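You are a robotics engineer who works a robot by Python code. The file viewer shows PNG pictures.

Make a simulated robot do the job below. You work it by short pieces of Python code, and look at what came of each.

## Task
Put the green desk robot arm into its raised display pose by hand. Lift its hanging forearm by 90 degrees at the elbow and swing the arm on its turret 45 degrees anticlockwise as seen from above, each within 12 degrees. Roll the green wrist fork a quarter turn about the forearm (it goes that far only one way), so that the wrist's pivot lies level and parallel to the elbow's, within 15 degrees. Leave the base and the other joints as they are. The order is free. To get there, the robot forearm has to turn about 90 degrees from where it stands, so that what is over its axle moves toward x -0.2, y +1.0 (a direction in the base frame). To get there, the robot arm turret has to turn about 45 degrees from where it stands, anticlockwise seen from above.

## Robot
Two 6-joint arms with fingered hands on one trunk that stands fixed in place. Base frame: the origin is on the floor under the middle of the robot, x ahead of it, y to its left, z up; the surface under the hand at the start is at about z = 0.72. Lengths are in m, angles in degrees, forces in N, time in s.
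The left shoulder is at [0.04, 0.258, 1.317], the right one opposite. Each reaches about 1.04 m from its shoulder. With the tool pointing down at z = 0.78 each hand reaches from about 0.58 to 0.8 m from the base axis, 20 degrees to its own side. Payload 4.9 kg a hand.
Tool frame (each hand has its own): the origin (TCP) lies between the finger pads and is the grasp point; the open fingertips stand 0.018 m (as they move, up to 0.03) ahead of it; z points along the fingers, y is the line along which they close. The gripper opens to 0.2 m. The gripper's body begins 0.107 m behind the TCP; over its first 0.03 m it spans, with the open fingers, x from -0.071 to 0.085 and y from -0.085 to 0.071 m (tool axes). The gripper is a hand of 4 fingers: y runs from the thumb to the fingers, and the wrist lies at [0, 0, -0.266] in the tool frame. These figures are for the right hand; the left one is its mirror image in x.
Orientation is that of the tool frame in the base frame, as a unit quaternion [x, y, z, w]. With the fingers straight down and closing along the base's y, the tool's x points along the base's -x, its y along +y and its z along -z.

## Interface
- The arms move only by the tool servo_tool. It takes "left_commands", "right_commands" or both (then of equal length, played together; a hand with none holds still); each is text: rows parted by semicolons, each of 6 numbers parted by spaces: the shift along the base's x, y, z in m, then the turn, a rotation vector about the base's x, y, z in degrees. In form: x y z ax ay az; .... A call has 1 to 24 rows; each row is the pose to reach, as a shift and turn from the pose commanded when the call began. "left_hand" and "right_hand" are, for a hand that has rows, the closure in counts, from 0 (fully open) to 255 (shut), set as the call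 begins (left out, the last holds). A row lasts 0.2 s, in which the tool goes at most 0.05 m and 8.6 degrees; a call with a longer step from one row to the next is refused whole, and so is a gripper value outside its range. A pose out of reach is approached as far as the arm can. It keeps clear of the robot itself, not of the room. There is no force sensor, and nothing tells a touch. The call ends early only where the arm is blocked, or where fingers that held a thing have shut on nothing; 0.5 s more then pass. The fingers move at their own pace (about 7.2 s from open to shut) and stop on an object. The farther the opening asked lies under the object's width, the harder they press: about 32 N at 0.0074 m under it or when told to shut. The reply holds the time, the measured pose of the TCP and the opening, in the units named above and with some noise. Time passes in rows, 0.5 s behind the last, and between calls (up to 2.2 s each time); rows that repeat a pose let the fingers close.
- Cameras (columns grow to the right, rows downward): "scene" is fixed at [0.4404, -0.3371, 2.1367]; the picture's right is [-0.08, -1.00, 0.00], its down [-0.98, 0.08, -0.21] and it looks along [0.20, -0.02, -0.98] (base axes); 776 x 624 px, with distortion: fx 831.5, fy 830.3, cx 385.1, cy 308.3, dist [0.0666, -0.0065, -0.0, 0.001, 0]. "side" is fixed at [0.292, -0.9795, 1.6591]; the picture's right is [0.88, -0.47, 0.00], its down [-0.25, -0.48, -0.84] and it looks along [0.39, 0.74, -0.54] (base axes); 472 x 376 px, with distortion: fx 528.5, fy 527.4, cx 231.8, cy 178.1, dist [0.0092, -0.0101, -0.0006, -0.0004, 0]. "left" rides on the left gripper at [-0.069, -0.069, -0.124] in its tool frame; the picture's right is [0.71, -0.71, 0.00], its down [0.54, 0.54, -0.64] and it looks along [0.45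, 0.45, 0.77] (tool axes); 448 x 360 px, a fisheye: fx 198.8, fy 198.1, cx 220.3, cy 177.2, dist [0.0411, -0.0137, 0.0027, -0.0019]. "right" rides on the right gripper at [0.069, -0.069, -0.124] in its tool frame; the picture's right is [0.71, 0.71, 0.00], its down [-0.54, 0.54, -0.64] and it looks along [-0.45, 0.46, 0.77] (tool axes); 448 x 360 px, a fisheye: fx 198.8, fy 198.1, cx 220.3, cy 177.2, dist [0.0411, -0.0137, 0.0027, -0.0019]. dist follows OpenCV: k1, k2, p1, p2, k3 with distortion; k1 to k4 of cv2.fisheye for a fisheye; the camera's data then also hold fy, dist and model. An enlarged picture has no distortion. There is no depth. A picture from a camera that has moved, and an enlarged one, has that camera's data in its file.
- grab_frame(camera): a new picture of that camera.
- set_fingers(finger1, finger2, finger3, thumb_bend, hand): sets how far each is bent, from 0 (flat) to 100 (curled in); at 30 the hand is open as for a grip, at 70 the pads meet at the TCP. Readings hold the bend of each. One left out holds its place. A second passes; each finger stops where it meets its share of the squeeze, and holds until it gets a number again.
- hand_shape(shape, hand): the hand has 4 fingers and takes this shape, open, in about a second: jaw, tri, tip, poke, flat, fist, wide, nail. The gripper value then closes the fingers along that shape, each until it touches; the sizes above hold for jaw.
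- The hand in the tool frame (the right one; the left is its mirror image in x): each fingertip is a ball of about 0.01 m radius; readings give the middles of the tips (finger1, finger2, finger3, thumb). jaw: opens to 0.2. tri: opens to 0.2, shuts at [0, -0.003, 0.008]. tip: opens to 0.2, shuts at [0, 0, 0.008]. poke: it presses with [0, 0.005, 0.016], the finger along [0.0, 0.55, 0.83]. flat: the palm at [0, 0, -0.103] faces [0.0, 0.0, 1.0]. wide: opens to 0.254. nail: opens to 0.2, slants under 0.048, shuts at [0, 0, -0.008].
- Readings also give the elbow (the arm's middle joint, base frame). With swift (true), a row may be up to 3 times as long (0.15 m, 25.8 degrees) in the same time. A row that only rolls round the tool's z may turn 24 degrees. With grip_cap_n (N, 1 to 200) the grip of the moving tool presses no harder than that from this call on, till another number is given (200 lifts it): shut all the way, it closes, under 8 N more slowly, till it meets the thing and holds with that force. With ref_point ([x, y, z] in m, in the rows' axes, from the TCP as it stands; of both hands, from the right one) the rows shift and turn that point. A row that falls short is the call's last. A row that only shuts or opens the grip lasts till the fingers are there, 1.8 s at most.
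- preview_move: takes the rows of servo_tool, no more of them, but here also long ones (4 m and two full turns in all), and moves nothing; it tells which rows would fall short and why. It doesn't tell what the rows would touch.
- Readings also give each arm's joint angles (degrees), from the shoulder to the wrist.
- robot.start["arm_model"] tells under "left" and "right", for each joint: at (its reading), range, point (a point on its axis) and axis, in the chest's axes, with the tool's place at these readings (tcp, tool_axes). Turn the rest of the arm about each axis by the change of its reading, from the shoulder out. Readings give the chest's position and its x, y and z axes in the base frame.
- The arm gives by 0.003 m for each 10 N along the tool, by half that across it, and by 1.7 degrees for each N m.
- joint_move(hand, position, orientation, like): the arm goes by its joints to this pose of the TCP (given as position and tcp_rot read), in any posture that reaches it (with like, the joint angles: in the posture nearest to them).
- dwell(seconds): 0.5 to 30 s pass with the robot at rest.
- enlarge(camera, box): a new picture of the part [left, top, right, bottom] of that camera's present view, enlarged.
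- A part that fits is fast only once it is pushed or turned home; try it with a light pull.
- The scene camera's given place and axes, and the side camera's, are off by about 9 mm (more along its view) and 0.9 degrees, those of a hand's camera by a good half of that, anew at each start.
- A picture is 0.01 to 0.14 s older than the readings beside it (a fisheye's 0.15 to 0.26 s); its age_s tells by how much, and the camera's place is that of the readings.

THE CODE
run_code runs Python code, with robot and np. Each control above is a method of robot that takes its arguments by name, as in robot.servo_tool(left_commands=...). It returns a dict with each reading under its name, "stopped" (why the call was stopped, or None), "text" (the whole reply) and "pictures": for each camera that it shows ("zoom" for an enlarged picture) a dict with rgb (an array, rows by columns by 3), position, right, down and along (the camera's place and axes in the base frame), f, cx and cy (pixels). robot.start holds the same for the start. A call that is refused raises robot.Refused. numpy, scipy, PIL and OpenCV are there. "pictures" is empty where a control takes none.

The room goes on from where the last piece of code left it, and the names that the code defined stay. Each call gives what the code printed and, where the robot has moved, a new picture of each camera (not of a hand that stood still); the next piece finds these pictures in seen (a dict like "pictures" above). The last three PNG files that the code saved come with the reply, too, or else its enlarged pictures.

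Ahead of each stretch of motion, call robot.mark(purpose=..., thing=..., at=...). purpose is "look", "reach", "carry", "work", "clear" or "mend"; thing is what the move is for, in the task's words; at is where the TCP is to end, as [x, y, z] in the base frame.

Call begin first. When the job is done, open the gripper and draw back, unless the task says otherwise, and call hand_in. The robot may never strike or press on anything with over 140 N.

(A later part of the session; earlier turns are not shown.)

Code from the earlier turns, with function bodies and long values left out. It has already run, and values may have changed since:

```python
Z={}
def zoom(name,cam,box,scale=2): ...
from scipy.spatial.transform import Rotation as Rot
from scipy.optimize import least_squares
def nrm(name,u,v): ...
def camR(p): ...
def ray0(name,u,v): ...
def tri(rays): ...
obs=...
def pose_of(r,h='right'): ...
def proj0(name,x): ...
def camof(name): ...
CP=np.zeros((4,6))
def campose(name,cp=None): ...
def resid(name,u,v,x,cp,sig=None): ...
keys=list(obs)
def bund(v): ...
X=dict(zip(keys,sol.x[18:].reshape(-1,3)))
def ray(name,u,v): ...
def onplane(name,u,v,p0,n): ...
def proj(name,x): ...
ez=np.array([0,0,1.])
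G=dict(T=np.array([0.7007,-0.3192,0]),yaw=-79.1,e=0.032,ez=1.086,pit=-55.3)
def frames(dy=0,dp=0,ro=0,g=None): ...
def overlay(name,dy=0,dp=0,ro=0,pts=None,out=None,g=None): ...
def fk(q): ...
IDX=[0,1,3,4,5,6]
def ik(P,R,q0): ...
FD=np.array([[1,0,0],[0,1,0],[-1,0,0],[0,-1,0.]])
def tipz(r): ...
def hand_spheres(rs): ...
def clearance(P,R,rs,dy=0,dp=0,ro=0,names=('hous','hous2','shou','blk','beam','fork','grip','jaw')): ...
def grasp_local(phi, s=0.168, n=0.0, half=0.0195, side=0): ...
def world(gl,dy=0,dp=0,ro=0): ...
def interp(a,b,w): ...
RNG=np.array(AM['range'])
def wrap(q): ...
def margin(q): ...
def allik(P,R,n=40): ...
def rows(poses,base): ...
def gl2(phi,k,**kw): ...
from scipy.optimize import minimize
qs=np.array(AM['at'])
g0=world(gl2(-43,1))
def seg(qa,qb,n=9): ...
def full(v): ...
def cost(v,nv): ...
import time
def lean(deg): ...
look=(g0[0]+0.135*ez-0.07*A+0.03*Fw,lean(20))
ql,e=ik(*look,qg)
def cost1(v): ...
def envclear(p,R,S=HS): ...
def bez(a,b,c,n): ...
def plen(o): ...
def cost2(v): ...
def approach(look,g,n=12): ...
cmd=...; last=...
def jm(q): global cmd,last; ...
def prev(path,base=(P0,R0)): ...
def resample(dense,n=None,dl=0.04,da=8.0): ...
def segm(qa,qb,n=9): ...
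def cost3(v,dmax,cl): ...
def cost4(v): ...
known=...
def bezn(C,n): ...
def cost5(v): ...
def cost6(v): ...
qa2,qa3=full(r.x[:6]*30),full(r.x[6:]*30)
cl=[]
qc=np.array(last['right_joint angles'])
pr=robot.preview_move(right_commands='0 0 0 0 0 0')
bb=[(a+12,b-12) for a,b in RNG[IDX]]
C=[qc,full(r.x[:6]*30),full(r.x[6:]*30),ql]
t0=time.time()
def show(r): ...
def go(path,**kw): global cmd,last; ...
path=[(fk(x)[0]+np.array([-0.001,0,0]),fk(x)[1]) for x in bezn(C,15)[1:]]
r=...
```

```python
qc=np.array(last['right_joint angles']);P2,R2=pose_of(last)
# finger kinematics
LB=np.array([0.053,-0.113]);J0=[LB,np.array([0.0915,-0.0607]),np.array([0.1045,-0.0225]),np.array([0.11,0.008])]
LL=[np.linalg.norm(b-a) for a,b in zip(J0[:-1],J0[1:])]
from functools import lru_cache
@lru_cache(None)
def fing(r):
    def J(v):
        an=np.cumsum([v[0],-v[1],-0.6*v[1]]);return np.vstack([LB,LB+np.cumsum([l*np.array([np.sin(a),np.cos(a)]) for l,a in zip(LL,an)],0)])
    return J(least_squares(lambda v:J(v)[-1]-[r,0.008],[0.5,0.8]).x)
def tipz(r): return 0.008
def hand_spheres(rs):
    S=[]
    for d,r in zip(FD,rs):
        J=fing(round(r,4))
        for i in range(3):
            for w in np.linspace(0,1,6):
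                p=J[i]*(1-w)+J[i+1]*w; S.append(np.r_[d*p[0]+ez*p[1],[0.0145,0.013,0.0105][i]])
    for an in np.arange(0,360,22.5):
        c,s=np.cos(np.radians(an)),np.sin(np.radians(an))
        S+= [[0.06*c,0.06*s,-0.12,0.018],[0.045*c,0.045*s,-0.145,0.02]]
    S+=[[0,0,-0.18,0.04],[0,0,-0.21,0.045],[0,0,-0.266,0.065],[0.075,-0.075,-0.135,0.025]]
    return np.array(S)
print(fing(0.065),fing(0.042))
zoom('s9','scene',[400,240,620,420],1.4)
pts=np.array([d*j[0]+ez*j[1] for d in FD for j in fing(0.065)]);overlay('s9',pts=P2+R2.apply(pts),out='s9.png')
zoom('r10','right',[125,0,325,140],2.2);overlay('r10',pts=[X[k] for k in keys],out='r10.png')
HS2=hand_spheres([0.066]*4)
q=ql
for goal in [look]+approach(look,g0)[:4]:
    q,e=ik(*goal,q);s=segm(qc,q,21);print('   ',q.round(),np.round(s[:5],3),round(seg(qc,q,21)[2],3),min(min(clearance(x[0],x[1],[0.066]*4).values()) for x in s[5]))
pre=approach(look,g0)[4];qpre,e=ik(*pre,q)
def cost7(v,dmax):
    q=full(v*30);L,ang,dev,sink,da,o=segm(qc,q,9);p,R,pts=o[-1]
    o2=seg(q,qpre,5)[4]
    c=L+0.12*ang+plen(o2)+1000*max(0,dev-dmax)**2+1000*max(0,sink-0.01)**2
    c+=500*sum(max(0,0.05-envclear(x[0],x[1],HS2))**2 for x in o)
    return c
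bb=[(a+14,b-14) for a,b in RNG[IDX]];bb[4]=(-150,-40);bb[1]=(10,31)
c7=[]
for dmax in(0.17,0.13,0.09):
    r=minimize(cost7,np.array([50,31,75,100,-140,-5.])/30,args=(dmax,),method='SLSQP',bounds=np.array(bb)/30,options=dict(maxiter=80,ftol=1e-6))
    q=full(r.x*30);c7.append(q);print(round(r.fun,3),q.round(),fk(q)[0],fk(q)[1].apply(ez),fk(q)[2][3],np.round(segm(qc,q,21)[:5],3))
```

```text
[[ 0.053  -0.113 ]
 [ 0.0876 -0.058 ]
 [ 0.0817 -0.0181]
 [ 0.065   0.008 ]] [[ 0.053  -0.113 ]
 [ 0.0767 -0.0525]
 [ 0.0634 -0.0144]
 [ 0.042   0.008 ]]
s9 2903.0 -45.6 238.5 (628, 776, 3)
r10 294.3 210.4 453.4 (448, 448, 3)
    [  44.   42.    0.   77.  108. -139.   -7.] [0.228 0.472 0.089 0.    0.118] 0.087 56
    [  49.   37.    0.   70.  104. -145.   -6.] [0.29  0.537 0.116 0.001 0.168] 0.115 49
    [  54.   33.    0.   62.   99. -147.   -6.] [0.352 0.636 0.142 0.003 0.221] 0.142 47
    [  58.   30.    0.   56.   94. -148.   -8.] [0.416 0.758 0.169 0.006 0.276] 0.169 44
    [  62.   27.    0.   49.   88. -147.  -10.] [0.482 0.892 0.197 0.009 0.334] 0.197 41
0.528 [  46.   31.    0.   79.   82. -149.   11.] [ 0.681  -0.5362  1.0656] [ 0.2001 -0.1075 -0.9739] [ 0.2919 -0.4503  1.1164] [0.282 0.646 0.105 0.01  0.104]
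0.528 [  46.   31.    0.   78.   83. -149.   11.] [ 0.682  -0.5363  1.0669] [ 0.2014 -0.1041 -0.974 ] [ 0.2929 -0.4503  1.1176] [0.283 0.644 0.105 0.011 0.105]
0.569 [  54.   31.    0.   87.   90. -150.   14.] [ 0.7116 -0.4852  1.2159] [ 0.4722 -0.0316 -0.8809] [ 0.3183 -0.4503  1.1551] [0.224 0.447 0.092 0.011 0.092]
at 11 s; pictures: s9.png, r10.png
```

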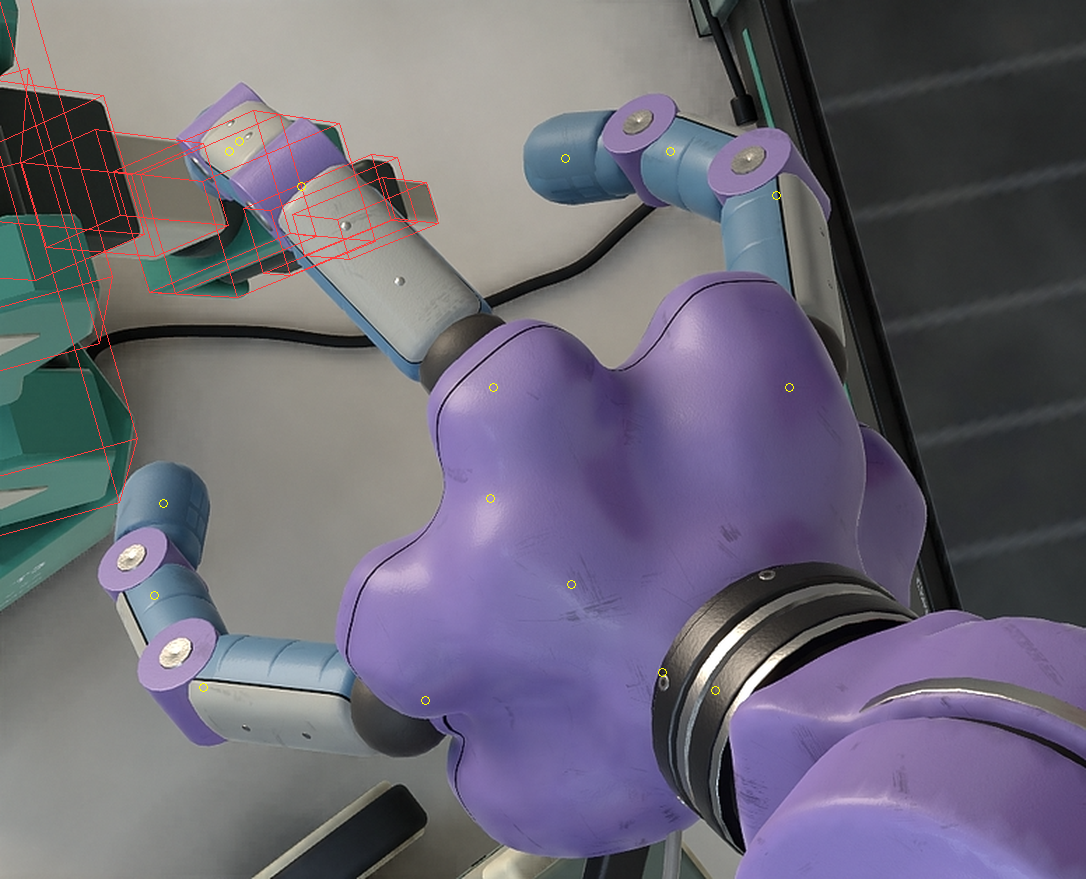

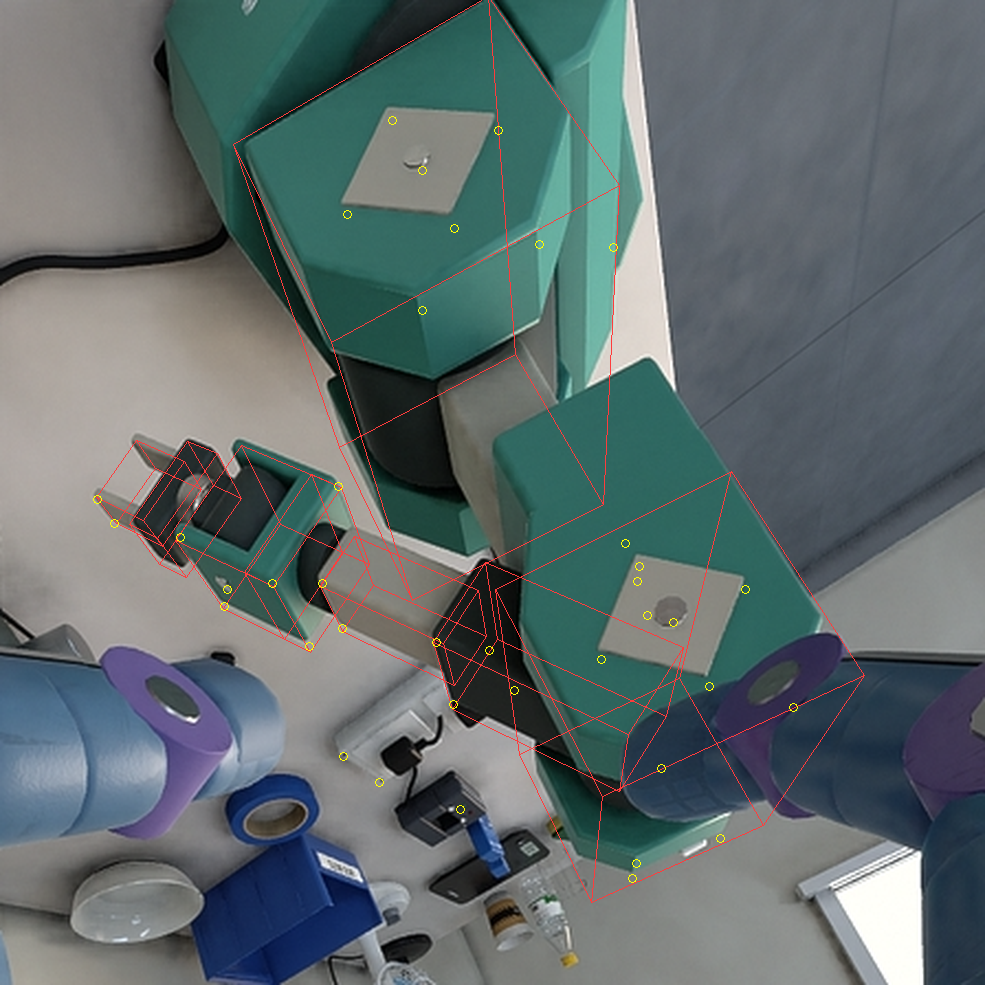

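```python
qa4=full([49,29,75,81,-149,8]);s=segm(qc,qa4,21)
print(fk(qa4)[0],np.round(s[:5],3),[q.round() for q in allik(*fk(qa4)[:2],60)])
cl=min(min(clearance(x[0],x[1],[0.066]*4).values()) for x in s[5]);ce=min(envclear(x[0],x[1],HS2) for x in s[5]);print(cl,ce)
for x in s[5][::4]: print(x[0].round(3),x[1].apply(ez).round(2))
if cl>40 and ce>0.02: jm(qa4)
```

```text
[ 0.6973 -0.5257  1.0739] [0.307 0.65  0.118 0.013 0.129] [array([  49.,   29.,    0.,   75.,   81., -149.,    8.]), array([ 49.,  29.,   0.,  75., 139., 149.,  66.]), array([-46., 151.,   0.,  75., 166., -53., -35.]), array([-46., 151.,   0.,  75., -42.,  53., 117.])]
53 0.035616545513975646
[ 0.633 -0.461  1.168] [ 0.59  0.3  -0.75]
[ 0.622 -0.537  1.166] [ 0.58  0.25 -0.78]
[ 0.619 -0.59   1.133] [ 0.54  0.18 -0.83]
[ 0.632 -0.606  1.09 ] [ 0.45  0.11 -0.89]
[ 0.661 -0.582  1.062] [ 0.33  0.04 -0.94]
[ 0.697 -0.526  1.074] [ 0.2  -0.08 -0.98]
clock: 16.3
left_position: [0.3295, 0.3632, 1.3259]
left_tcp_rot: [-0.001, 1.0, 0.0, 0.0]
left_finger_gap: 0.1999
left_shape: jaw
left_bend: [30.0, 30.0, 30.0, 30.0]
left_fingertips: [[-0.1094, -0.0006, 0.0079], [0.0002, 0.1097, 0.0079], [0.11, 0.0, 0.0083], [-0.0006, -0.1101, 0.0078]]
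left_joint angles: [24.2, 141.4, 0.0, 125.4, -67.0, 103.2, -101.0]
left_elbow: [-0.0471, 0.4929, 1.5974]
right_position: [0.6934, -0.5304, 1.0734]
right_tcp_rot: [0.398, 0.908, 0.032, 0.125]
right_finger_gap: 0.1159
right_shape: jaw
right_bend: [47.0, 47.0, 47.0, 47.0]
right_fingertips: [[0.0662, 0.0001, 0.0079], [0.0006, 0.0679, 0.0085], [-0.068, 0.0002, 0.0083], [0.0001, -0.0683, 0.0079]]
right_joint angles: [-43.8, 147.9, 0.0, 77.6, 164.9, -49.2, -37.1]
right_elbow: [0.2813, -0.4583, 1.5173]
chest position: [-0.0009, 0.0007, 1.3177]
chest axes: [[1.0, 0.0, 0.0001], [0.0, 1.0, 0.0], [-0.0001, 0.0, 1.0]]
[ 0.6973 -0.5257  1.0739] [0.3991 0.9103 0.0041 0.1099]
at 16 s; pictures: scene, right, side
```

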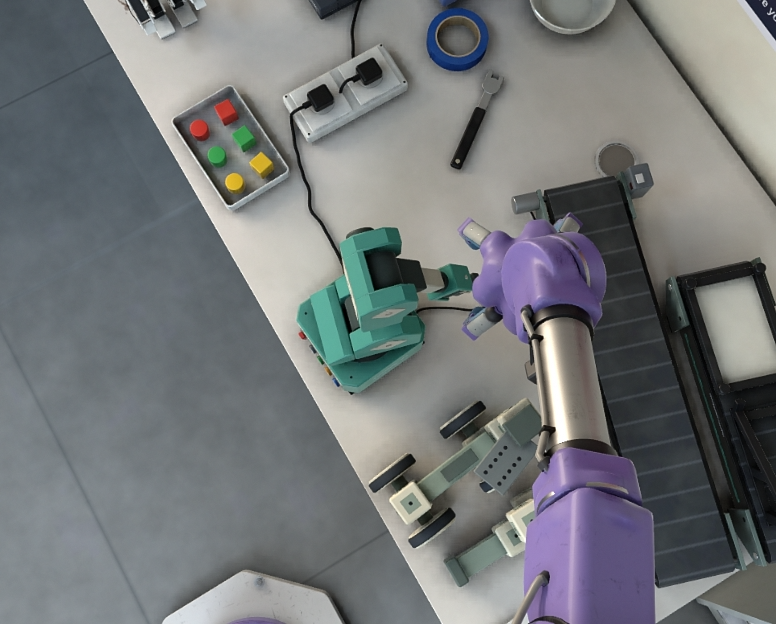

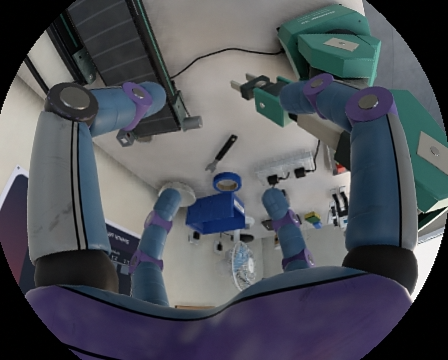

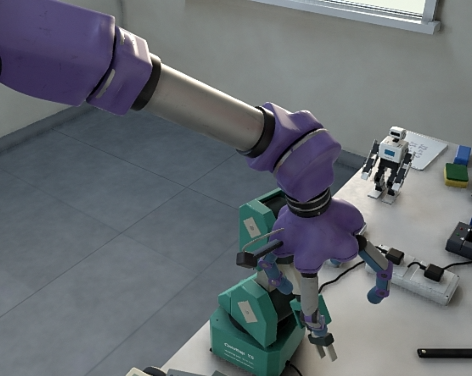

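```python
qc=np.array(last['right_joint angles']);P3,R3=pose_of(last)
pr=robot.preview_move(right_commands='0 0 0 0 0 0');print(pr['text']);print(cmd[0]+cmd[1].apply(last['right_fingertips']));print(P3+R3.apply(last['right_fingertips']))
from scipy.interpolate import PchipInterpolator as PC
TT=[0,0.27,0.52,0.76,1]
def mk(v):
    v=v*30
    K=[qc,np.array([v[0],110,0,v[1],165.5,v[2],v[3]]),np.array([v[4],74,0,v[5],165.5,v[6],v[7]]),full(v[8:14]),qpre]
    return PC(TT,np.array(K))
def cost8(v):
    o=[fk(x) for x in mk(v)(np.linspace(0,1,17))]
    c=16*sum(np.linalg.norm(o[i+1][0]-o[i][0])**2+(0.15*(o[i+1][1]*o[i][1].inv()).magnitude())**2 for i in range(16))
    return c+300*sum(max(0,0.06-envclear(x[0],x[1],HS2))**2 for x in o[:-2])+300*sum(max(0,1.05-x[0][2])**2+max(0,1.15-x[2][5][2])**2+max(0,1.1-x[2][3][2])**2 for x in o[:-2])
bw=[(-55,160),(20,130),(-140,-32),(-160,160)]
b8=bw*2+[(-55,160),(20,60),(20,130),(-150,150),(-150,-35),(-160,160)]
r=minimize(cost8,np.array([-15,110,-40,-40,10,115,-45,-60,35,45,90,120,-110,-20.])/30,method='SLSQP',bounds=np.array(b8)/30,options=dict(maxiter=100,ftol=1e-6))
sp=mk(r.x);print(r.fun)
for x in sp(np.linspace(0,1,17)):
    p,R,pts=fk(x);print(x.round(),p.round(3),R.apply(ez).round(2),pts[5].round(2),round(envclear(p,R,HS2),3),min(clearance(p,R,[0.068]*4).values()))
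```

```text
every row is in reach
right fingertips at the last pose, as now bent (base frame): [[0.655, -0.478, 1.053], [0.748, -0.48, 1.073], [0.744, -0.576, 1.08], [0.65, -0.573, 1.06]]
[[ 0.6555 -0.4781  1.0532]
 [ 0.7479 -0.4796  1.072 ]
 [ 0.7438 -0.5757  1.0792]
 [ 0.6493 -0.5728  1.0597]]
[[ 0.6523 -0.4823  1.0524]
 [ 0.7437 -0.4841  1.0758]
 [ 0.74   -0.5803  1.0791]
 [ 0.6465 -0.5772  1.055 ]]
0.29187732343374173
[-44. 148.   0.  78. 165. -49. -37.] [ 0.693 -0.53   1.073] [ 0.25 -0.04 -0.97] [ 0.63 -0.52  1.33] 0.044 61
[-38. 139.   0.  81. 165. -49. -44.] [ 0.666 -0.543  1.077] [ 0.29  0.07 -0.95] [ 0.59 -0.56  1.33] 0.064 81
[-33. 130.   0.  84. 165. -50. -50.] [ 0.648 -0.549  1.084] [ 0.35  0.19 -0.92] [ 0.55 -0.6   1.33] 0.074 87
[-28. 122.   0.  85. 165. -50. -55.] [ 0.638 -0.552  1.092] [ 0.43  0.3  -0.86] [ 0.52 -0.63  1.32] 0.084 94
[-23. 113.   0.  86. 165. -51. -60.] [ 0.633 -0.554  1.101] [ 0.51  0.39 -0.77] [ 0.5  -0.66  1.31] 0.09 100
[-18. 104.   0.  86. 166. -52. -64.] [ 0.632 -0.558  1.107] [ 0.58  0.47 -0.67] [ 0.48 -0.68  1.28] 0.087 109
[-13.  94.   0.  83. 166. -55. -68.] [ 0.628 -0.566  1.101] [ 0.63  0.53 -0.56] [ 0.46 -0.71  1.25] 0.077 122
[ -9.  85.   0.  80. 166. -60. -72.] [ 0.625 -0.572  1.09 ] [ 0.66  0.59 -0.46] [ 0.45 -0.73  1.21] 0.065 132
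[ -3.  76.   0.  77. 166. -66. -74.] [ 0.626 -0.569  1.085] [ 0.68  0.65 -0.35] [ 0.45 -0.74  1.18] 0.06 131
[  4.  69.   0.  74. 163. -74. -71.] [ 0.634 -0.555  1.094] [ 0.66  0.7  -0.26] [ 0.46 -0.74  1.16] 0.063 118
[ 15.  63.   0.  70. 152. -85. -59.] [ 0.646 -0.542  1.095] [ 0.6   0.73 -0.32] [ 0.49 -0.74  1.18] 0.072 106
[ 27.  56.   0.  66. 137. -99. -45.] [ 0.664 -0.542  1.086] [ 0.52  0.7  -0.49] [ 0.52 -0.73  1.21] 0.084 99
[  38.   50.    0.   62.  123. -111.  -33.] [ 0.683 -0.548  1.073] [ 0.46  0.61 -0.64] [ 0.56 -0.71  1.24] 0.085 97
[  46.   44.    0.   57.  113. -120.  -26.] [ 0.701 -0.541  1.059] [ 0.37  0.54 -0.75] [ 0.6  -0.68  1.26] 0.076 87
[  53.   38.    0.   53.  102. -129.  -21.] [ 0.716 -0.53   1.05 ] [ 0.27  0.45 -0.85] [ 0.64 -0.65  1.28] 0.059 69
[  60.   31.    0.   47.   92. -138.  -16.] [ 0.725 -0.514  1.044] [ 0.16  0.35 -0.93] [ 0.68 -0.61  1.29] 0.037 53
[  65.   25.    0.   42.   82. -145.  -13.] [ 0.727 -0.496  1.041] [ 0.02  0.22 -0.98] [ 0.72 -0.55  1.3 ] 0.01 33
at 16 s; pictures: scene, side
```

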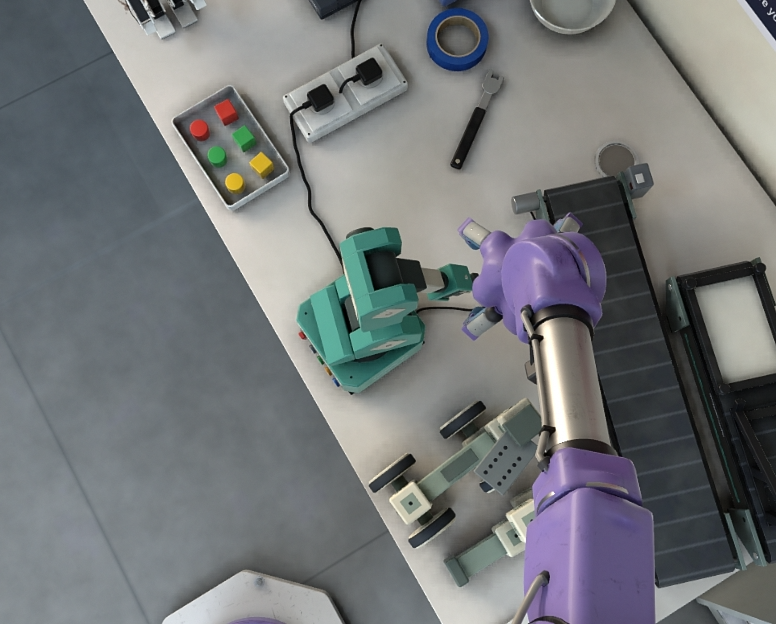

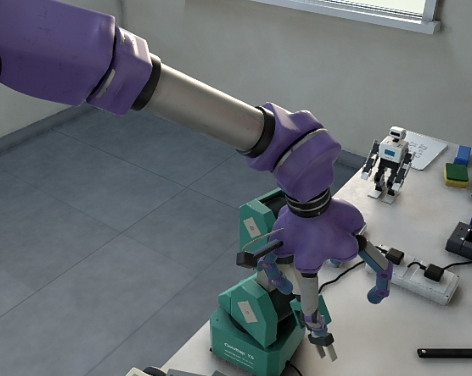

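```python
from scipy.optimize import lsq_linear
print(prev([pre,g0],cmd))
def jac(q):
    p,R,_=fk(q);J=np.zeros((6,6))
    for j,i in enumerate(IDX):
        d=q.copy();d[i]+=0.01;p2,R2,_=fk(d);J[:,j]=np.r_[p2-p,(R2*R.inv()).as_rotvec()]/np.radians(0.01)
    return p,R,J
LIM=RNG+np.array([-0.9,0.9])
def sim(q,start,path,lam,w,kb=0,its=2,sub=2):
    q=q.copy();a=start;out=[]
    for b in path:
        for s in range(1,sub+1):
            P,R=interp(a,b,s/sub)
            for _ in range(its):
                p,r,J=jac(q);W=np.array([1,1,1,w,w,w]);e=np.r_[P-p,(R*r.inv()).as_rotvec()]
                A_=np.vstack([J*W[:,None],lam*np.eye(6),kb*np.eye(6)]);b_=np.r_[e*W,np.zeros(6),kb*np.radians(qs-q)[IDX]]
                q[IDX]+=np.degrees(lsq_linear(A_,b_,bounds=(np.radians(LIM[IDX,0]-q[IDX])-1e-9,np.radians(LIM[IDX,1]-q[IDX])+1e-9),method='bvls').x)
        a=b;p,r,_=fk(q);out.append((q.copy(),np.linalg.norm(P-p),np.degrees((R*r.inv()).magnitude())))
    return out
qold=np.array([-0.5,109.8,0,129.7,71.9,-45.6,66.2])
ts=np.linspace(0,1,25)[1:]
pathF=[fk(x)[:2] for x in sp(ts)]
for lam,w,kb in[(0.01,0.3,0),(0.03,0.3,0),(0.05,0.3,0),(0.02,0.1,0),(0.02,1,0),(0.02,0.3,0.004),(0.02,0.3,0.008),(0.05,1,0.008),(0.02,0.15,0.006)]:
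    o=sim(qold,fk(qa2)[:2],path[:8],lam,w,kb);o2=sim(qc,cmd,pathF[:14],lam,w,kb);o3=sim(qc,cmd,[cmd],lam,w,kb,its=5)
    print(lam,w,kb,'old:',o[-1][0][1].round(),'now:',o3[-1][0].round(1),round(o3[-1][1],4),'new q2:',[int(x[0][1]) for x in o2],round(max(x[1] for x in o2),4),round(max(x[2] for x in o2),1))
print(prev(pathF[:22]+[pre,g0],cmd))
```

```text
every row is in reach
0.01 0.3 0 old: 69.0 now: [-43.4 147.9   0.   78.  163.6 -50.5 -35.6] 0.0124 new q2: [142, 136, 130, 124, 118, 112, 106, 100, 93, 87, 81, 76, 71, 66] 0.0005 0.1
0.03 0.3 0 old: 109.0 now: [-43.4 147.9   0.   78.  163.6 -50.5 -35.6] 0.0124 new q2: [142, 136, 130, 124, 118, 112, 106, 100, 93, 87, 81, 76, 71, 67] 0.0005 0.1
0.05 0.3 0 old: 100.0 now: [-43.4 147.9   0.   78.  163.6 -50.5 -35.6] 0.0124 new q2: [142, 136, 130, 124, 118, 112, 106, 100, 94, 87, 81, 76, 71, 67] 0.0014 0.3
0.02 0.1 0 old: 98.0 now: [-43.5 147.9   0.   78.1 164.9 -48.4 -37.7] 0.0028 new q2: [142, 136, 130, 124, 118, 112, 106, 100, 94, 87, 81, 76, 71, 67] 0.0002 0.3
0.02 1 0 old: 69.0 now: [-43.3 147.9   0.   78.  162.3 -52.1 -33.9] 0.0205 new q2: [142, 136, 130, 124, 118, 112, 106, 100, 93, 87, 81, 76, 71, 66] 0.0009 0.0
0.02 0.3 0.004 old: 110.0 now: [-43.2 147.9   0.   78.3 163.1 -50.2 -35.4] 0.0125 new q2: [142, 136, 130, 124, 118, 112, 105, 97, 85, 82, 80, 75, 71, 66] 0.0023 0.3
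0.02 0.3 0.008 old: 108.0 now: [-42.9 147.9   0.   79.1 161.9 -49.5 -34.5] 0.0128 new q2: [141, 135, 129, 123, 116, 109, 100, 79, 80, 80, 77, 74, 70, 66] 0.0061 1.2
0.05 1 0.008 old: 107.0 now: [-43.1 147.9   0.   78.5 161.9 -51.9 -33.6] 0.0206 new q2: [141, 135, 129, 123, 117, 111, 104, 95, 84, 79, 77, 74, 70, 66] 0.006 0.1
0.02 0.15 0.006 old: 107.0 now: [-42.7 147.9   0.   79.7 161.3 -47.1 -35. ] 0.0058 new q2: [141, 135, 129, 123, 116, 108, 99, 81, 80, 80, 78, 74, 71, 67] 0.003 2.4
every row is in reach
at 16 s; pictures: scene, side
```

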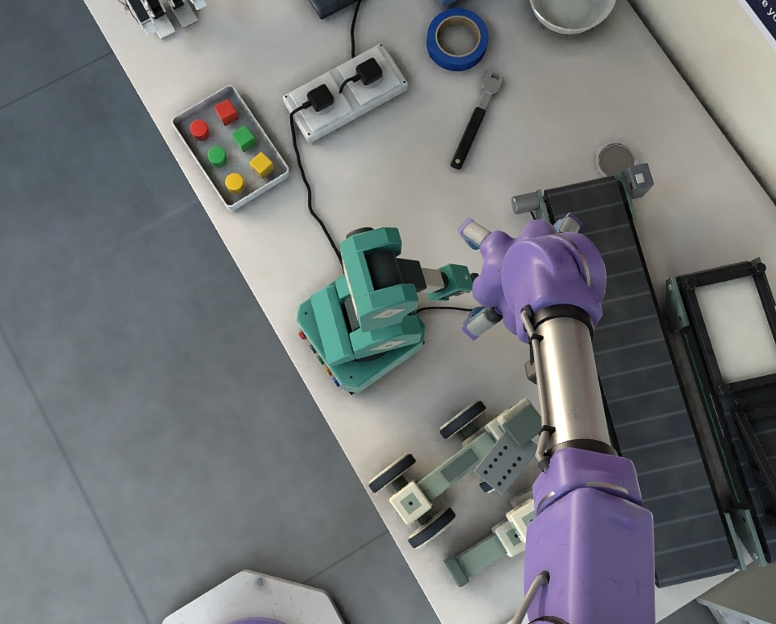

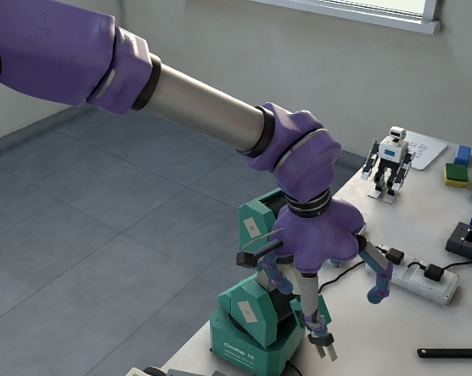

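```python
QF=sp(ts)
QF[:,4]=np.where(QF[:,1]>112,163,np.where(QF[:,1]>70,166.5,QF[:,4]))
pathF=[fk(x)[:2] for x in QF]
print(prev(pathF[:22]+[pre,g0],cmd))
robot.mark(purpose='reach',thing='green wrist fork',at=[float(v) for v in g0[0]])
r=go(pathF[:15])
if r['right_joint angles'][1]<80 and not r['stopped']:
    t=prev(pathF[15:]+[g0],cmd);print(t)
    if t.startswith('every'): r=go(pathF[15:])
```

```text
right hand would fall short: row 13 (row 13: joint 4 at its end (1 is at the shoulder); short by 0.014 m and 5.0 degrees; another posture of the arm reaches the last pose)
t 19.4 stopped None pos [0.6292, -0.5674, 1.0865] err mm [-16.8 -25.2  -8.7] deg [-0.5  0.6 -7.1]
 q [-1.2, 74.8, 0.0, 76.2, 163.6, -67.6, -71.2] gap 0.1159 bend [47.0, 47.0, 47.0, 47.0]
 tips [[0.0662, 0.0001, 0.0079], [0.0006, 0.0679, 0.0085], [-0.068, 0.0002, 0.0083], [0.0001, -0.0683, 0.0079]]
clock: 19.4
left_position: [0.3299, 0.3629, 1.3258]
left_tcp_rot: [-0.001, 1.0, 0.0, 0.0]
left_finger_gap: 0.1999
left_shape: jaw
left_bend: [30.0, 30.0, 30.0, 30.0]
left_fingertips: [[-0.1094, -0.0006, 0.0079], [0.0002, 0.1097, 0.0079], [0.11, 0.0, 0.0083], [-0.0006, -0.1101, 0.0078]]
left_joint angles: [24.2, 141.5, 0.0, 125.4, -67.0, 103.1, -101.0]
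left_elbow: [-0.0507, 0.4906, 1.5974]
right_position: [0.6292, -0.5674, 1.0865]
right_tcp_rot: [0.276, 0.769, 0.516, 0.257]
right_finger_gap: 0.1159
right_shape: jaw
right_bend: [47.0, 47.0, 47.0, 47.0]
right_fingertips: [[0.0662, 0.0001, 0.0079], [0.0006, 0.0679, 0.0085], [-0.068, 0.0002, 0.0083], [0.0001, -0.0683, 0.0079]]
right_joint angles: [-1.2, 74.8, 0.0, 76.2, 163.6, -67.6, -71.2]
right_elbow: [0.0708, -0.6204, 1.2189]
right hand out of reach, approached as far as the arm can: row 13 (row 13: joint 4 at its end (1 is at the shoulder); short by 0.014 m and 5.0 degrees)
right joints allow a turn about the tool's z of: [240.0, -100.0]
chest position: [-0.0006, 0.0005, 1.3177]
chest axes: [[1.0, 0.0, -0.0001], [0.0, 1.0, 0.0001], [0.0001, -0.0001, 1.0]]
every row is in reach
t 21.7 stopped None pos [0.7115, -0.5227, 1.0347] err mm [-15.8 -27.   -6.8] deg [-4.8 -4.  -3.5]
 q [55.8, 28.9, 0.0, 56.2, 83.9, -143.8, -10.0] gap 0.1159 bend [47.0, 47.0, 47.0, 47.0]
 tips [[0.0662, 0.0001, 0.0079], [0.0006, 0.0679, 0.0085], [-0.068, 0.0002, 0.0083], [0.0001, -0.0683, 0.0079]]
at 22 s; pictures: scene, right, side
```

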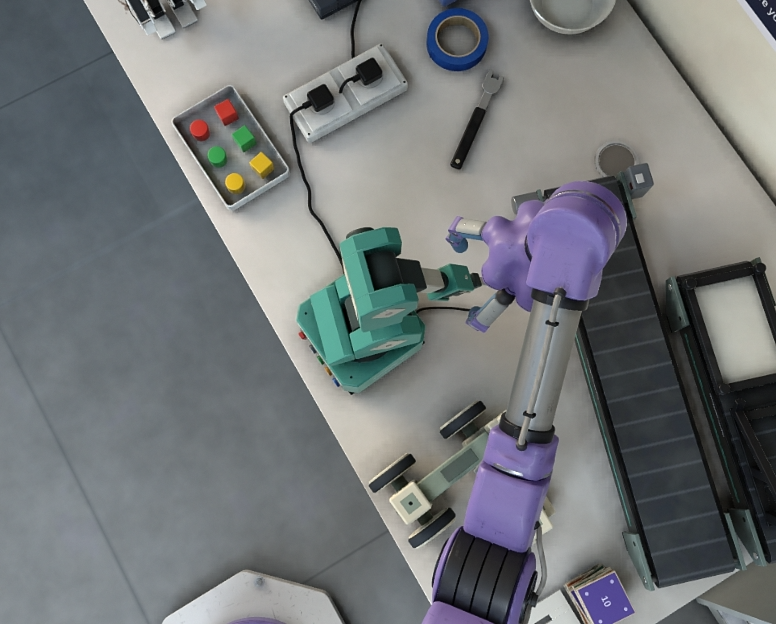

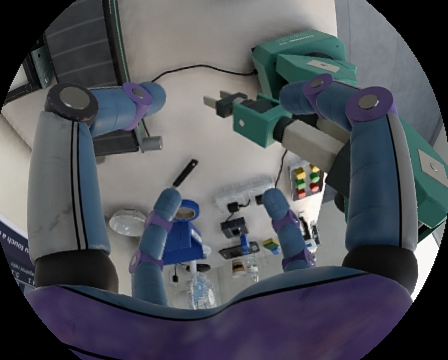

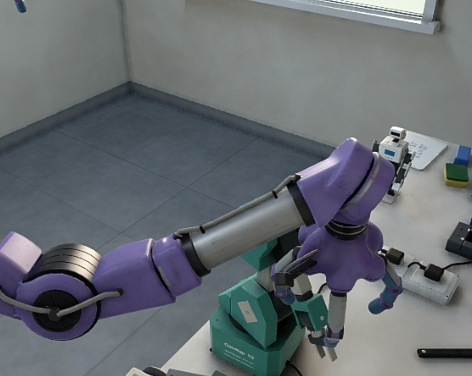

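```python
def avgpose(n=6):
    Ps=[];Qs=[]
    for _ in range(n):
        r=robot.grab_frame(camera='side')
        if 'right_position' not in r: return pose_of(last)
        Ps.append(r['right_position']);Qs.append(r['right_tcp_rot'])
    return np.mean(Ps,0),Rot.from_quat(Qs).mean()
pm=avgpose();print(pm[0],pm[1].as_quat())
key='right fingertips at the last pose, as now bent (base frame)'
pr=robot.preview_move(right_commands='0 0 0 0 0 0');print(pr[key]);print(pm[0]+pm[1].apply(last['right_fingertips']))
cmd=pm
zoom('r11','right',[195,70,305,180],2.4);zoom('r12','right',[245,20,375,110],2.4);zoom('r13','right',[380,130,448,215],2.4)
print(Z['r11']['position'],pm[0]+pm[1].apply([0.069,-0.069,-0.124]))
for n in('r11','r12','r13'): overlay(n,pts=[X[k] for k in keys],out=n+'.png')
```

```text
[ 0.7115 -0.5227  1.0347] [0.3139 0.9457 0.08   0.027 ]
[[0.657, -0.48, 1.026], [0.751, -0.466, 1.038], [0.766, -0.561, 1.027], [0.671, -0.574, 1.015]]
[[ 0.6593 -0.482   1.0269]
 [ 0.7519 -0.4675  1.0377]
 [ 0.767  -0.5621  1.0266]
 [ 0.672  -0.5755  1.0154]]
r11 692.2 100.1 437.7 (448, 448, 3)
r12 380.5 -49.4 544.5 (448, 448, 3)
r13 104.5 223.8 223.8 (448, 448, 3)
[ 0.6021 -0.5518  1.1442] [ 0.603  -0.5526  1.1453]
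at 22 s; pictures: scene, side, r11.png, r12.png, r13.png
```

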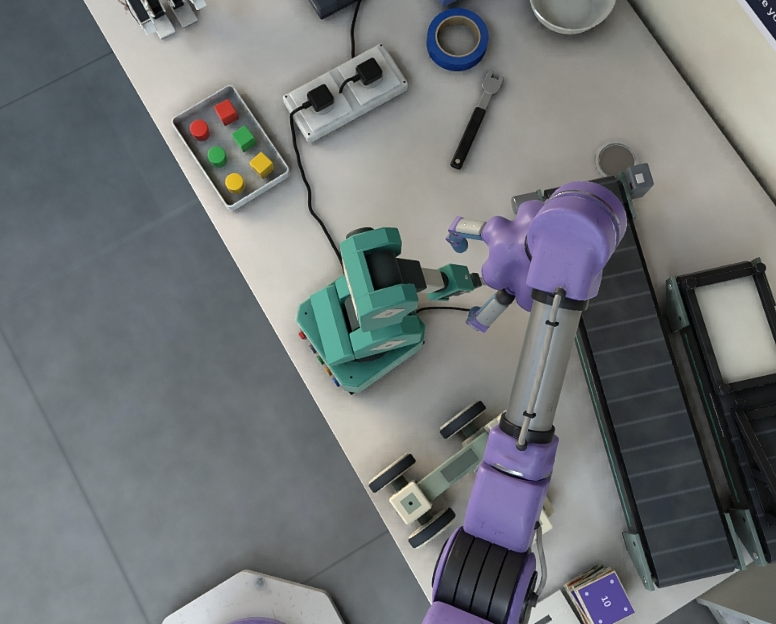

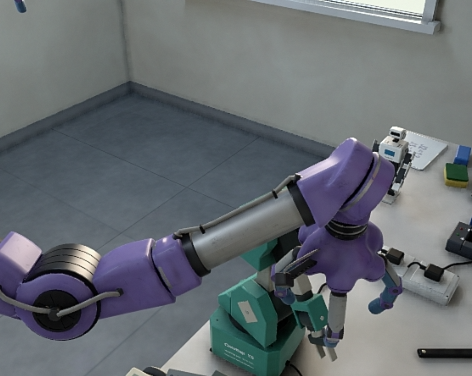

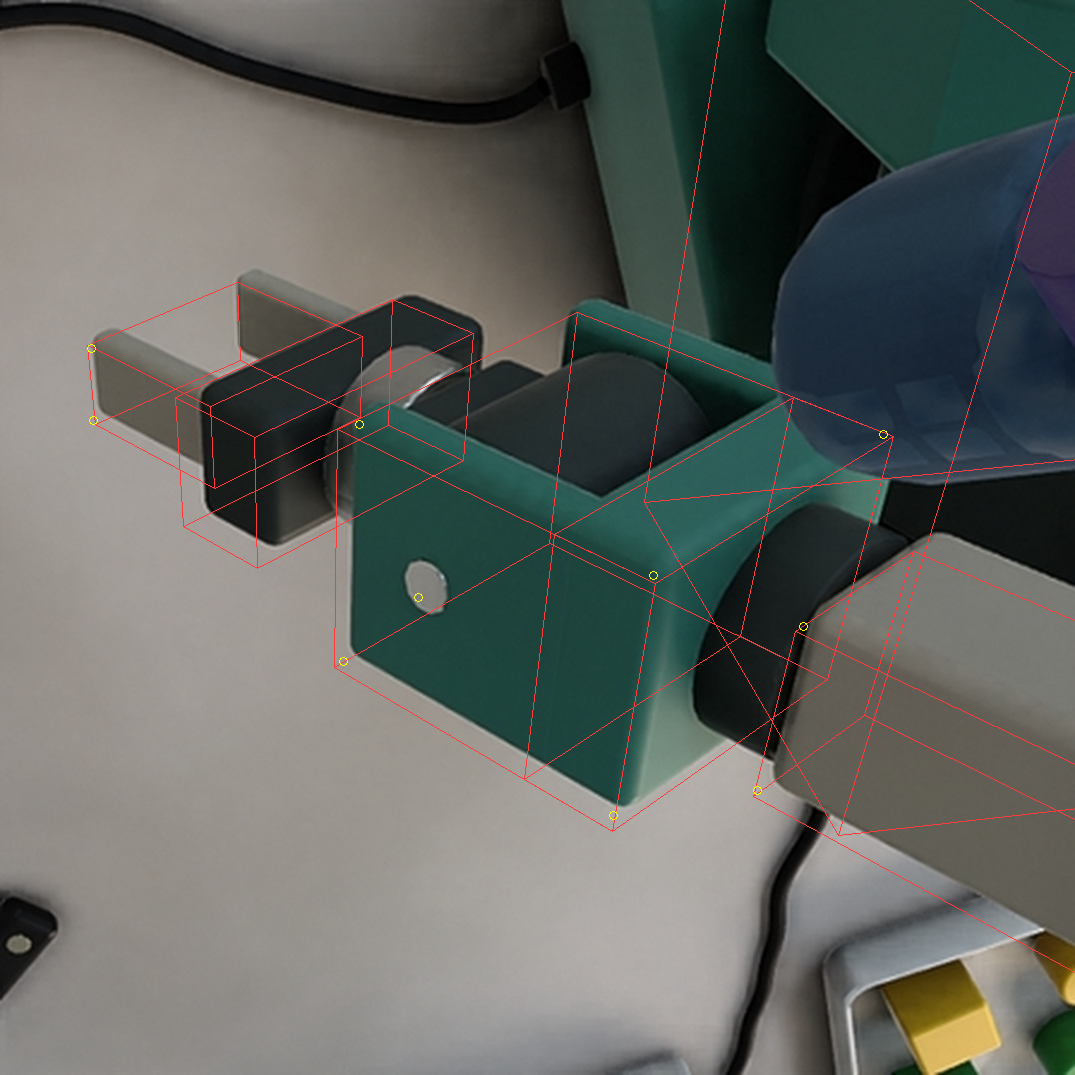

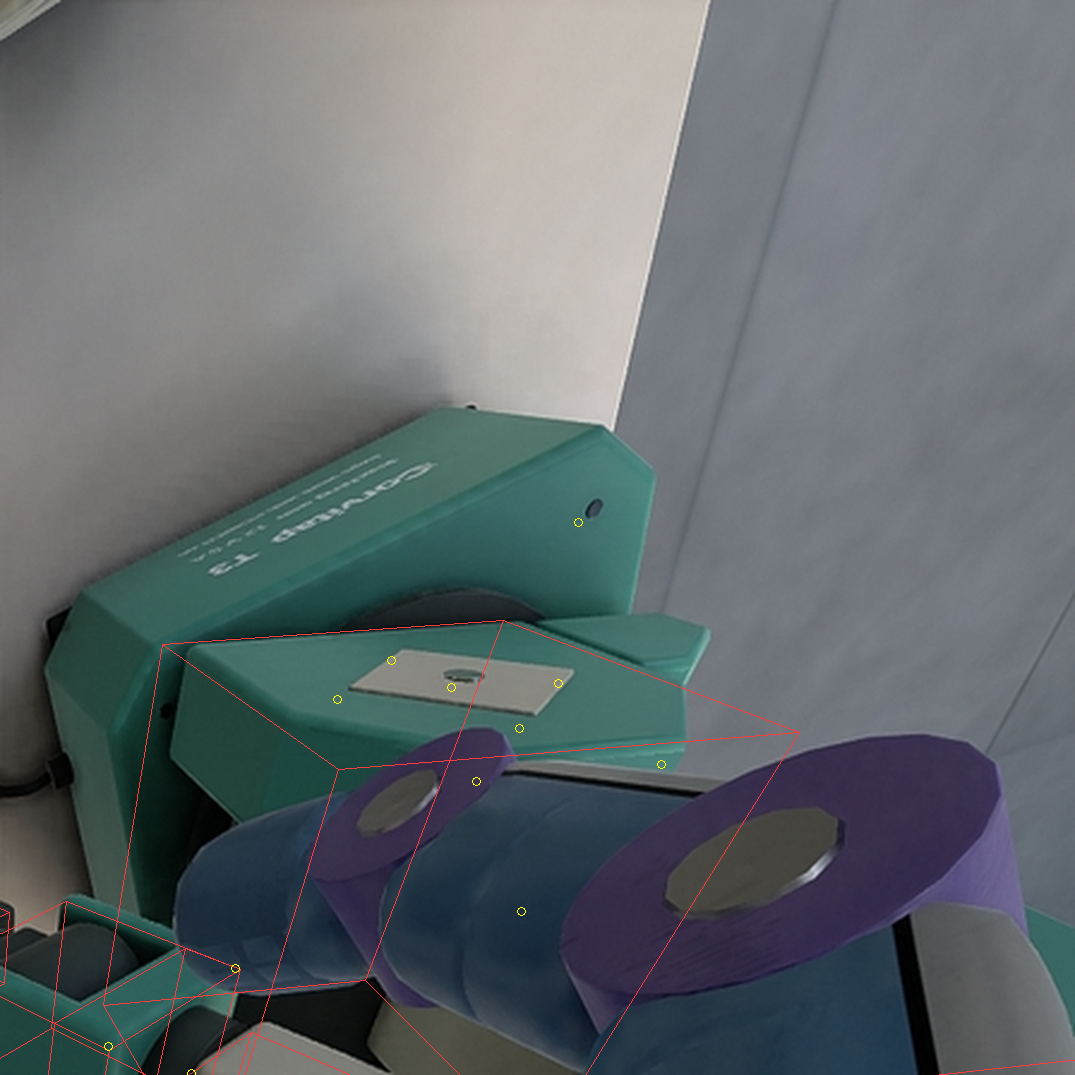

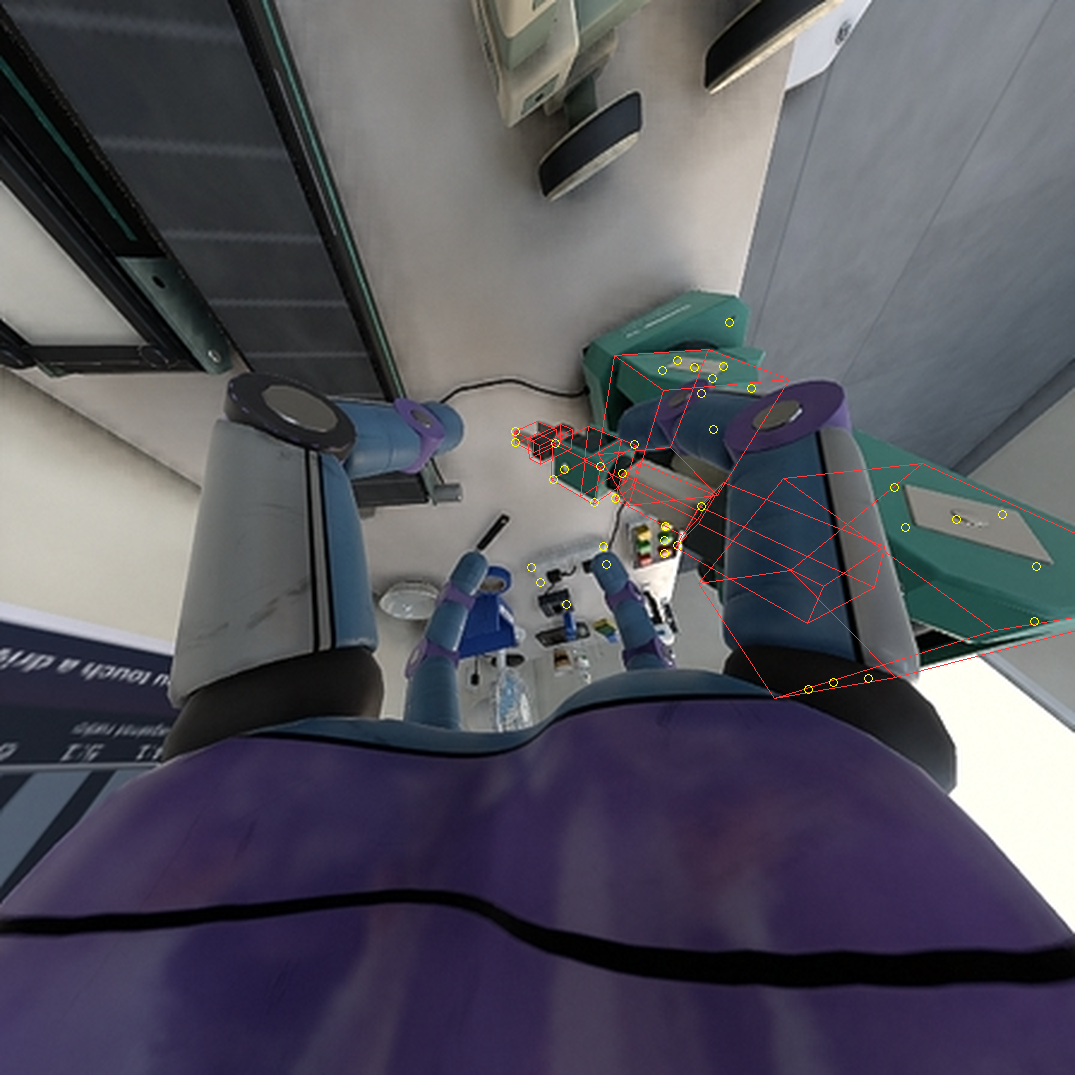

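```python
new={'ed_d':[('r8',336,510),('r10',636,554),('r13',905,486)],'ed_b':[('r8',492,505),('r10',744,576),('r13',1016,508)],'ed_f':[('r8',321,711),('r10',599,650),('r13',917,524)],'ed_t':[('r8',467,723),('r10',708,675),('r13',1051,563)],
'epin':[('r8',398,613),('r10',671,611)],'spin':[('r10',416,156),('r12',463,675)],'sd_d':[('r10',386,107),('r12',401,649)],'sd_b':[('r10',494,113),('r12',573,669)],'sd_f':[('r10',342,204),('r12',348,689)],'sd_t':[('r10',449,214),('r12',536,715)],
'wpin':[('r10',222,583),('r11',426,586)],'screw1':[('r12',594,508)],'ps2':[('r8',570,334)],'ps1':[('r8',654,378)]}
for k,v in new.items(): obs[k]+=v
VW={'r8':1,'r9':1,'r10':2,'r11':3,'r12':3,'r13':3}
def bund2(v):
    cp=np.vstack([v[:18].reshape(3,6),np.zeros(6)]);dv=v[18:42].reshape(4,6); Xx=dict(zip(keys,v[42:].reshape(-1,3)))
    cps=[]
    for i in range(4): c=cp.copy();c[2]+=dv[i];cps.append(c)
    PS={}
    def rs(n,u,w,x,sig):
        if n not in PS: PS[n]=campose(n,cps[VW.get(n,0)])
        o,R=PS[n];c=R.T@(x-o);return (c[:2]/c[2]-nrm(n,u,w))*c[2]/sig
    r=[]
    for k in keys:
        sig=0.0015 if k[:3] in('for','bea','blk','tip') else 0.0005
        for a in obs[k]: r+=list(rs(*a,Xx[k],sig))
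    for x,n,u,w,s in known: r+=list(resid(n,u,w,x,cp,s))
    for i,(sp_,sr) in enumerate([(0.006,0.55),(0.006,0.55),(0.0035,0.35)]):
        r+=list(cp[i,:3]/np.array([sp_,sp_,sp_*1.5]))+list(cp[i,3:]/np.radians(sr))
    r+=list((dv/np.r_[[0.0007]*3,[np.radians(0.15)]*3]).ravel())
    for a,b in [('ps1','ps2'),('ps1','ps3'),('ps1','ps4'),('redcyl','yelcyl'),('screw1','screw2'),('top_nf','top_ff'),('top_nb','top_fb'),('top_nf','top_nb')]:
        r.append((Xx[a][2]-Xx[b][2])/0.0007)
    return np.array(r)
sol=least_squares(bund2,np.r_[CP[:3].ravel(),np.zeros(24),np.array([X[k] for k in keys]).ravel()],loss='soft_l1',x_scale='jac')
Xo=X;CP[:3]=sol.x[:18].reshape(3,6); X=dict(zip(keys,sol.x[42:].reshape(-1,3)))
print(CP[:,:3],np.degrees(CP[:,3:]),np.sqrt(np.mean(sol.fun**2)));dv=sol.x[18:42].reshape(4,6);print(dv[:,:3],np.degrees(dv[:,3:]))
for k in('epin','spin','wpin','screw1','screw2','top_nf','top_ff'): print(k,X[k],X[k]-Xo[k])
s3_=onplane('d3',694,673,X['screw1'],ez);Tc=(s3_+X['screw2'])/2
a_=X['top_ff']+X['top_fb']-X['top_nf']-X['top_nb'];yaw=np.degrees(np.arctan2(a_[1],a_[0]))-90
Ec=np.mean([X[k] for k in('top_ff','top_fb','top_nf','top_nb')],0);Ec[2]=X['epin'][2]
d=X['wpin']-Tc;print('T',Tc,'E',Ec,'yaw',yaw,np.degrees(np.arctan2(d[1],d[0])))
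G['T']=np.r_[Tc[:2],0];G['yaw']=np.degrees(np.arctan2(d[1],d[0]));G['ez']=Ec[2]
Rt=frames()[1];G['e']=Rt.inv().apply(Ec-G['T'])[0];print(Rt.inv().apply(Ec-G['T']))
w=Rt.inv().apply(X['wpin']-frames()[0]);G['pit']=np.degrees(np.arctan2(w[2],w[0])-np.arcsin(0.0265/np.linalg.norm(w)));print(G)
E,Rt,Rf,Rk=frames()
for k in keys:
    if k[:3] in('for','bea','tip','wpi'): print(k,Rf.inv().apply(X[k]-E))
for phi in(-43,-28):
  for ro in (0,45,90):
    gl=gl2(phi,1,s=0.167,n=-0.002);print(phi,ro,clearance(*world(gl,0,90,ro),[0.042,0.042,0.068,0.068],0,90,ro))
g0=world(gl2(-43,1,s=0.167,n=-0.002));q=np.array(last['right_joint angles'])
def approach2(a,g,n=8):
    zt=g[1].apply(ez);c=g[0]-0.055*zt;out=[]
    for w in np.linspace(0,1,n+1)[1:]:
        w=1-(1-w)**1.4
        out.append(((1-w)**2*a[0]+2*w*(1-w)*c+w*w*g[0],interp(a,g,min(1,w/0.7))[1]))
    return out
ap=approach2(cmd,g0)
for P,R in ap:
    q,e=ik(P,R,q);print(P.round(3),q.round(),round(e,1),clearance(P,R,[0.067]*4))
print(prev(ap,cmd))
```

```text
[[-0.0037  0.0027  0.0024]
 [-0.0028 -0.0035 -0.0033]
 [-0.0031  0.004   0.0112]
 [ 0.      0.      0.    ]] [[ 0.2055  0.1928 -0.0792]
 [-0.6187 -0.0068  0.219 ]
 [-0.2804  0.4148  0.2857]
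 [ 0.      0.      0.    ]] 0.5247320740620054
[[-0.0003 -0.0008 -0.0002]
 [ 0.0002 -0.0001  0.0001]
 [ 0.0006  0.0004  0.0003]
 [-0.0006  0.0002  0.0001]] [[ 0.0176  0.2141  0.0009]
 [ 0.0757 -0.0406 -0.0871]
 [-0.1376  0.0623  0.1565]
 [ 0.0177 -0.1036  0.0146]]
epin [ 0.6537 -0.3596  1.0859] [-0.0005  0.     -0.0001]
spin [ 0.6469 -0.3607  0.8797] [-0.0008 -0.0004  0.0011]
wpin [ 0.7303 -0.4825  0.9387] [-0.0011 -0.0001  0.0006]
screw1 [ 0.6119 -0.2978  0.8138] [-0.0008 -0.0007  0.0018]
screw2 [ 0.7218 -0.2323  0.814 ] [-0.0012 -0.0012  0.0018]
top_nf [ 0.6623 -0.3804  1.1257] [-0.0005  0.0001 -0.0002]
top_ff [ 0.7562 -0.3624  1.1258] [-0.0008 -0.0001 -0.0001]
T [ 0.6994 -0.3202  0.8139] E [ 0.7055 -0.3509  1.0859] yaw -79.12959463851524 -79.2360130762052
[0.0313 0.0002 1.0859]
{'T': array([ 0.6994, -0.3202,  0.    ]), 'yaw': np.float64(-79.2360130762052), 'e': np.float64(0.03128952210463095), 'ez': np.float64(1.0859400556164795), 'pit': np.float64(-55.3709493071551)}
wpin [0.1972 0.     0.0265]
fork_tn [ 0.1606 -0.0187  0.0247]
fork_tf [0.1605 0.0189 0.0245]
fork_bn [ 0.161  -0.0184 -0.0252]
fork_etn [ 0.2112 -0.0201  0.0248]
fork_etf [0.2128 0.0187 0.0253]
beam_tn [ 0.1461 -0.0125  0.0121]
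beam_tf [0.1463 0.0129 0.0128]
tip_tn [ 0.2803 -0.0064  0.0182]
tip_tf [0.281  0.0062 0.0187]
-43 0 {'hous': 32, 'hous2': 103, 'shou': 223, 'blk': 24, 'beam': 14, 'fork': 0, 'grip': 36, 'jaw': 50}
-43 45 {'hous': 11, 'hous2': 77, 'shou': 190, 'blk': 25, 'beam': 9, 'fork': 0, 'grip': 36, 'jaw': 50}
-43 90 {'hous': 5, 'hous2': 45, 'shou': 132, 'blk': 25, 'beam': 14, 'fork': 0, 'grip': 36, 'jaw': 50}
-28 0 {'hous': 63, 'hous2': 125, 'shou': 238, 'blk': 37, 'beam': 14, 'fork': 0, 'grip': 28, 'jaw': 37}
-28 45 {'hous': 44, 'hous2': 106, 'shou': 204, 'blk': 42, 'beam': 10, 'fork': 0, 'grip': 28, 'jaw': 37}
-28 90 {'hous': 39, 'hous2': 74, 'shou': 168, 'blk': 37, 'beam': 14, 'fork': 0, 'grip': 28, 'jaw': 37}
[ 0.717 -0.51   1.023] [  58.   27.    0.   52.   82. -143.  -12.] 0.0 {'hous': 52, 'hous2': 69, 'shou': 92, 'blk': 39, 'beam': 39, 'fork': 48, 'grip': 109, 'jaw': 125}
[ 0.722 -0.5    1.011] [  60.   26.    0.   47.   79. -142.  -14.] 0.0 {'hous': 42, 'hous2': 60, 'shou': 79, 'blk': 31, 'beam': 28, 'fork': 39, 'grip': 94, 'jaw': 110}
[ 0.725 -0.492  0.999] [  61.   24.    0.   43.   76. -140.  -17.] 0.0 {'hous': 36, 'hous2': 54, 'shou': 67, 'blk': 27, 'beam': 22, 'fork': 32, 'grip': 79, 'jaw': 95}
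[ 0.727 -0.485  0.986] [  63.   23.    0.   37.   73. -137.  -20.] 0.0 {'hous': 32, 'hous2': 49, 'shou': 55, 'blk': 27, 'beam': 21, 'fork': 28, 'grip': 66, 'jaw': 82}
[ 0.728 -0.48   0.975] [  64.   23.    0.   34.   71. -134.  -22.] 0.0 {'hous': 30, 'hous2': 45, 'shou': 44, 'blk': 28, 'beam': 22, 'fork': 24, 'grip': 54, 'jaw': 70}
[ 0.729 -0.476  0.964] [  64.   22.    0.   34.   70. -133.  -23.] 0.0 {'hous': 33, 'hous2': 43, 'shou': 33, 'blk': 30, 'beam': 23, 'fork': 21, 'grip': 46, 'jaw': 61}
[ 0.729 -0.474  0.955] [  63.   22.    0.   34.   69. -131.  -24.] 0.0 {'hous': 33, 'hous2': 42, 'shou': 24, 'blk': 28, 'beam': 24, 'fork': 19, 'grip': 39, 'jaw': 54}
[ 0.728 -0.473  0.949] [  63.   22.    0.   34.   68. -130.  -25.] 0.0 {'hous': 32, 'hous2': 41, 'shou': 19, 'blk': 27, 'beam': 25, 'fork': 18, 'grip': 36, 'jaw': 49}
every row is in reach
at 22 s; pictures: scene, side
```

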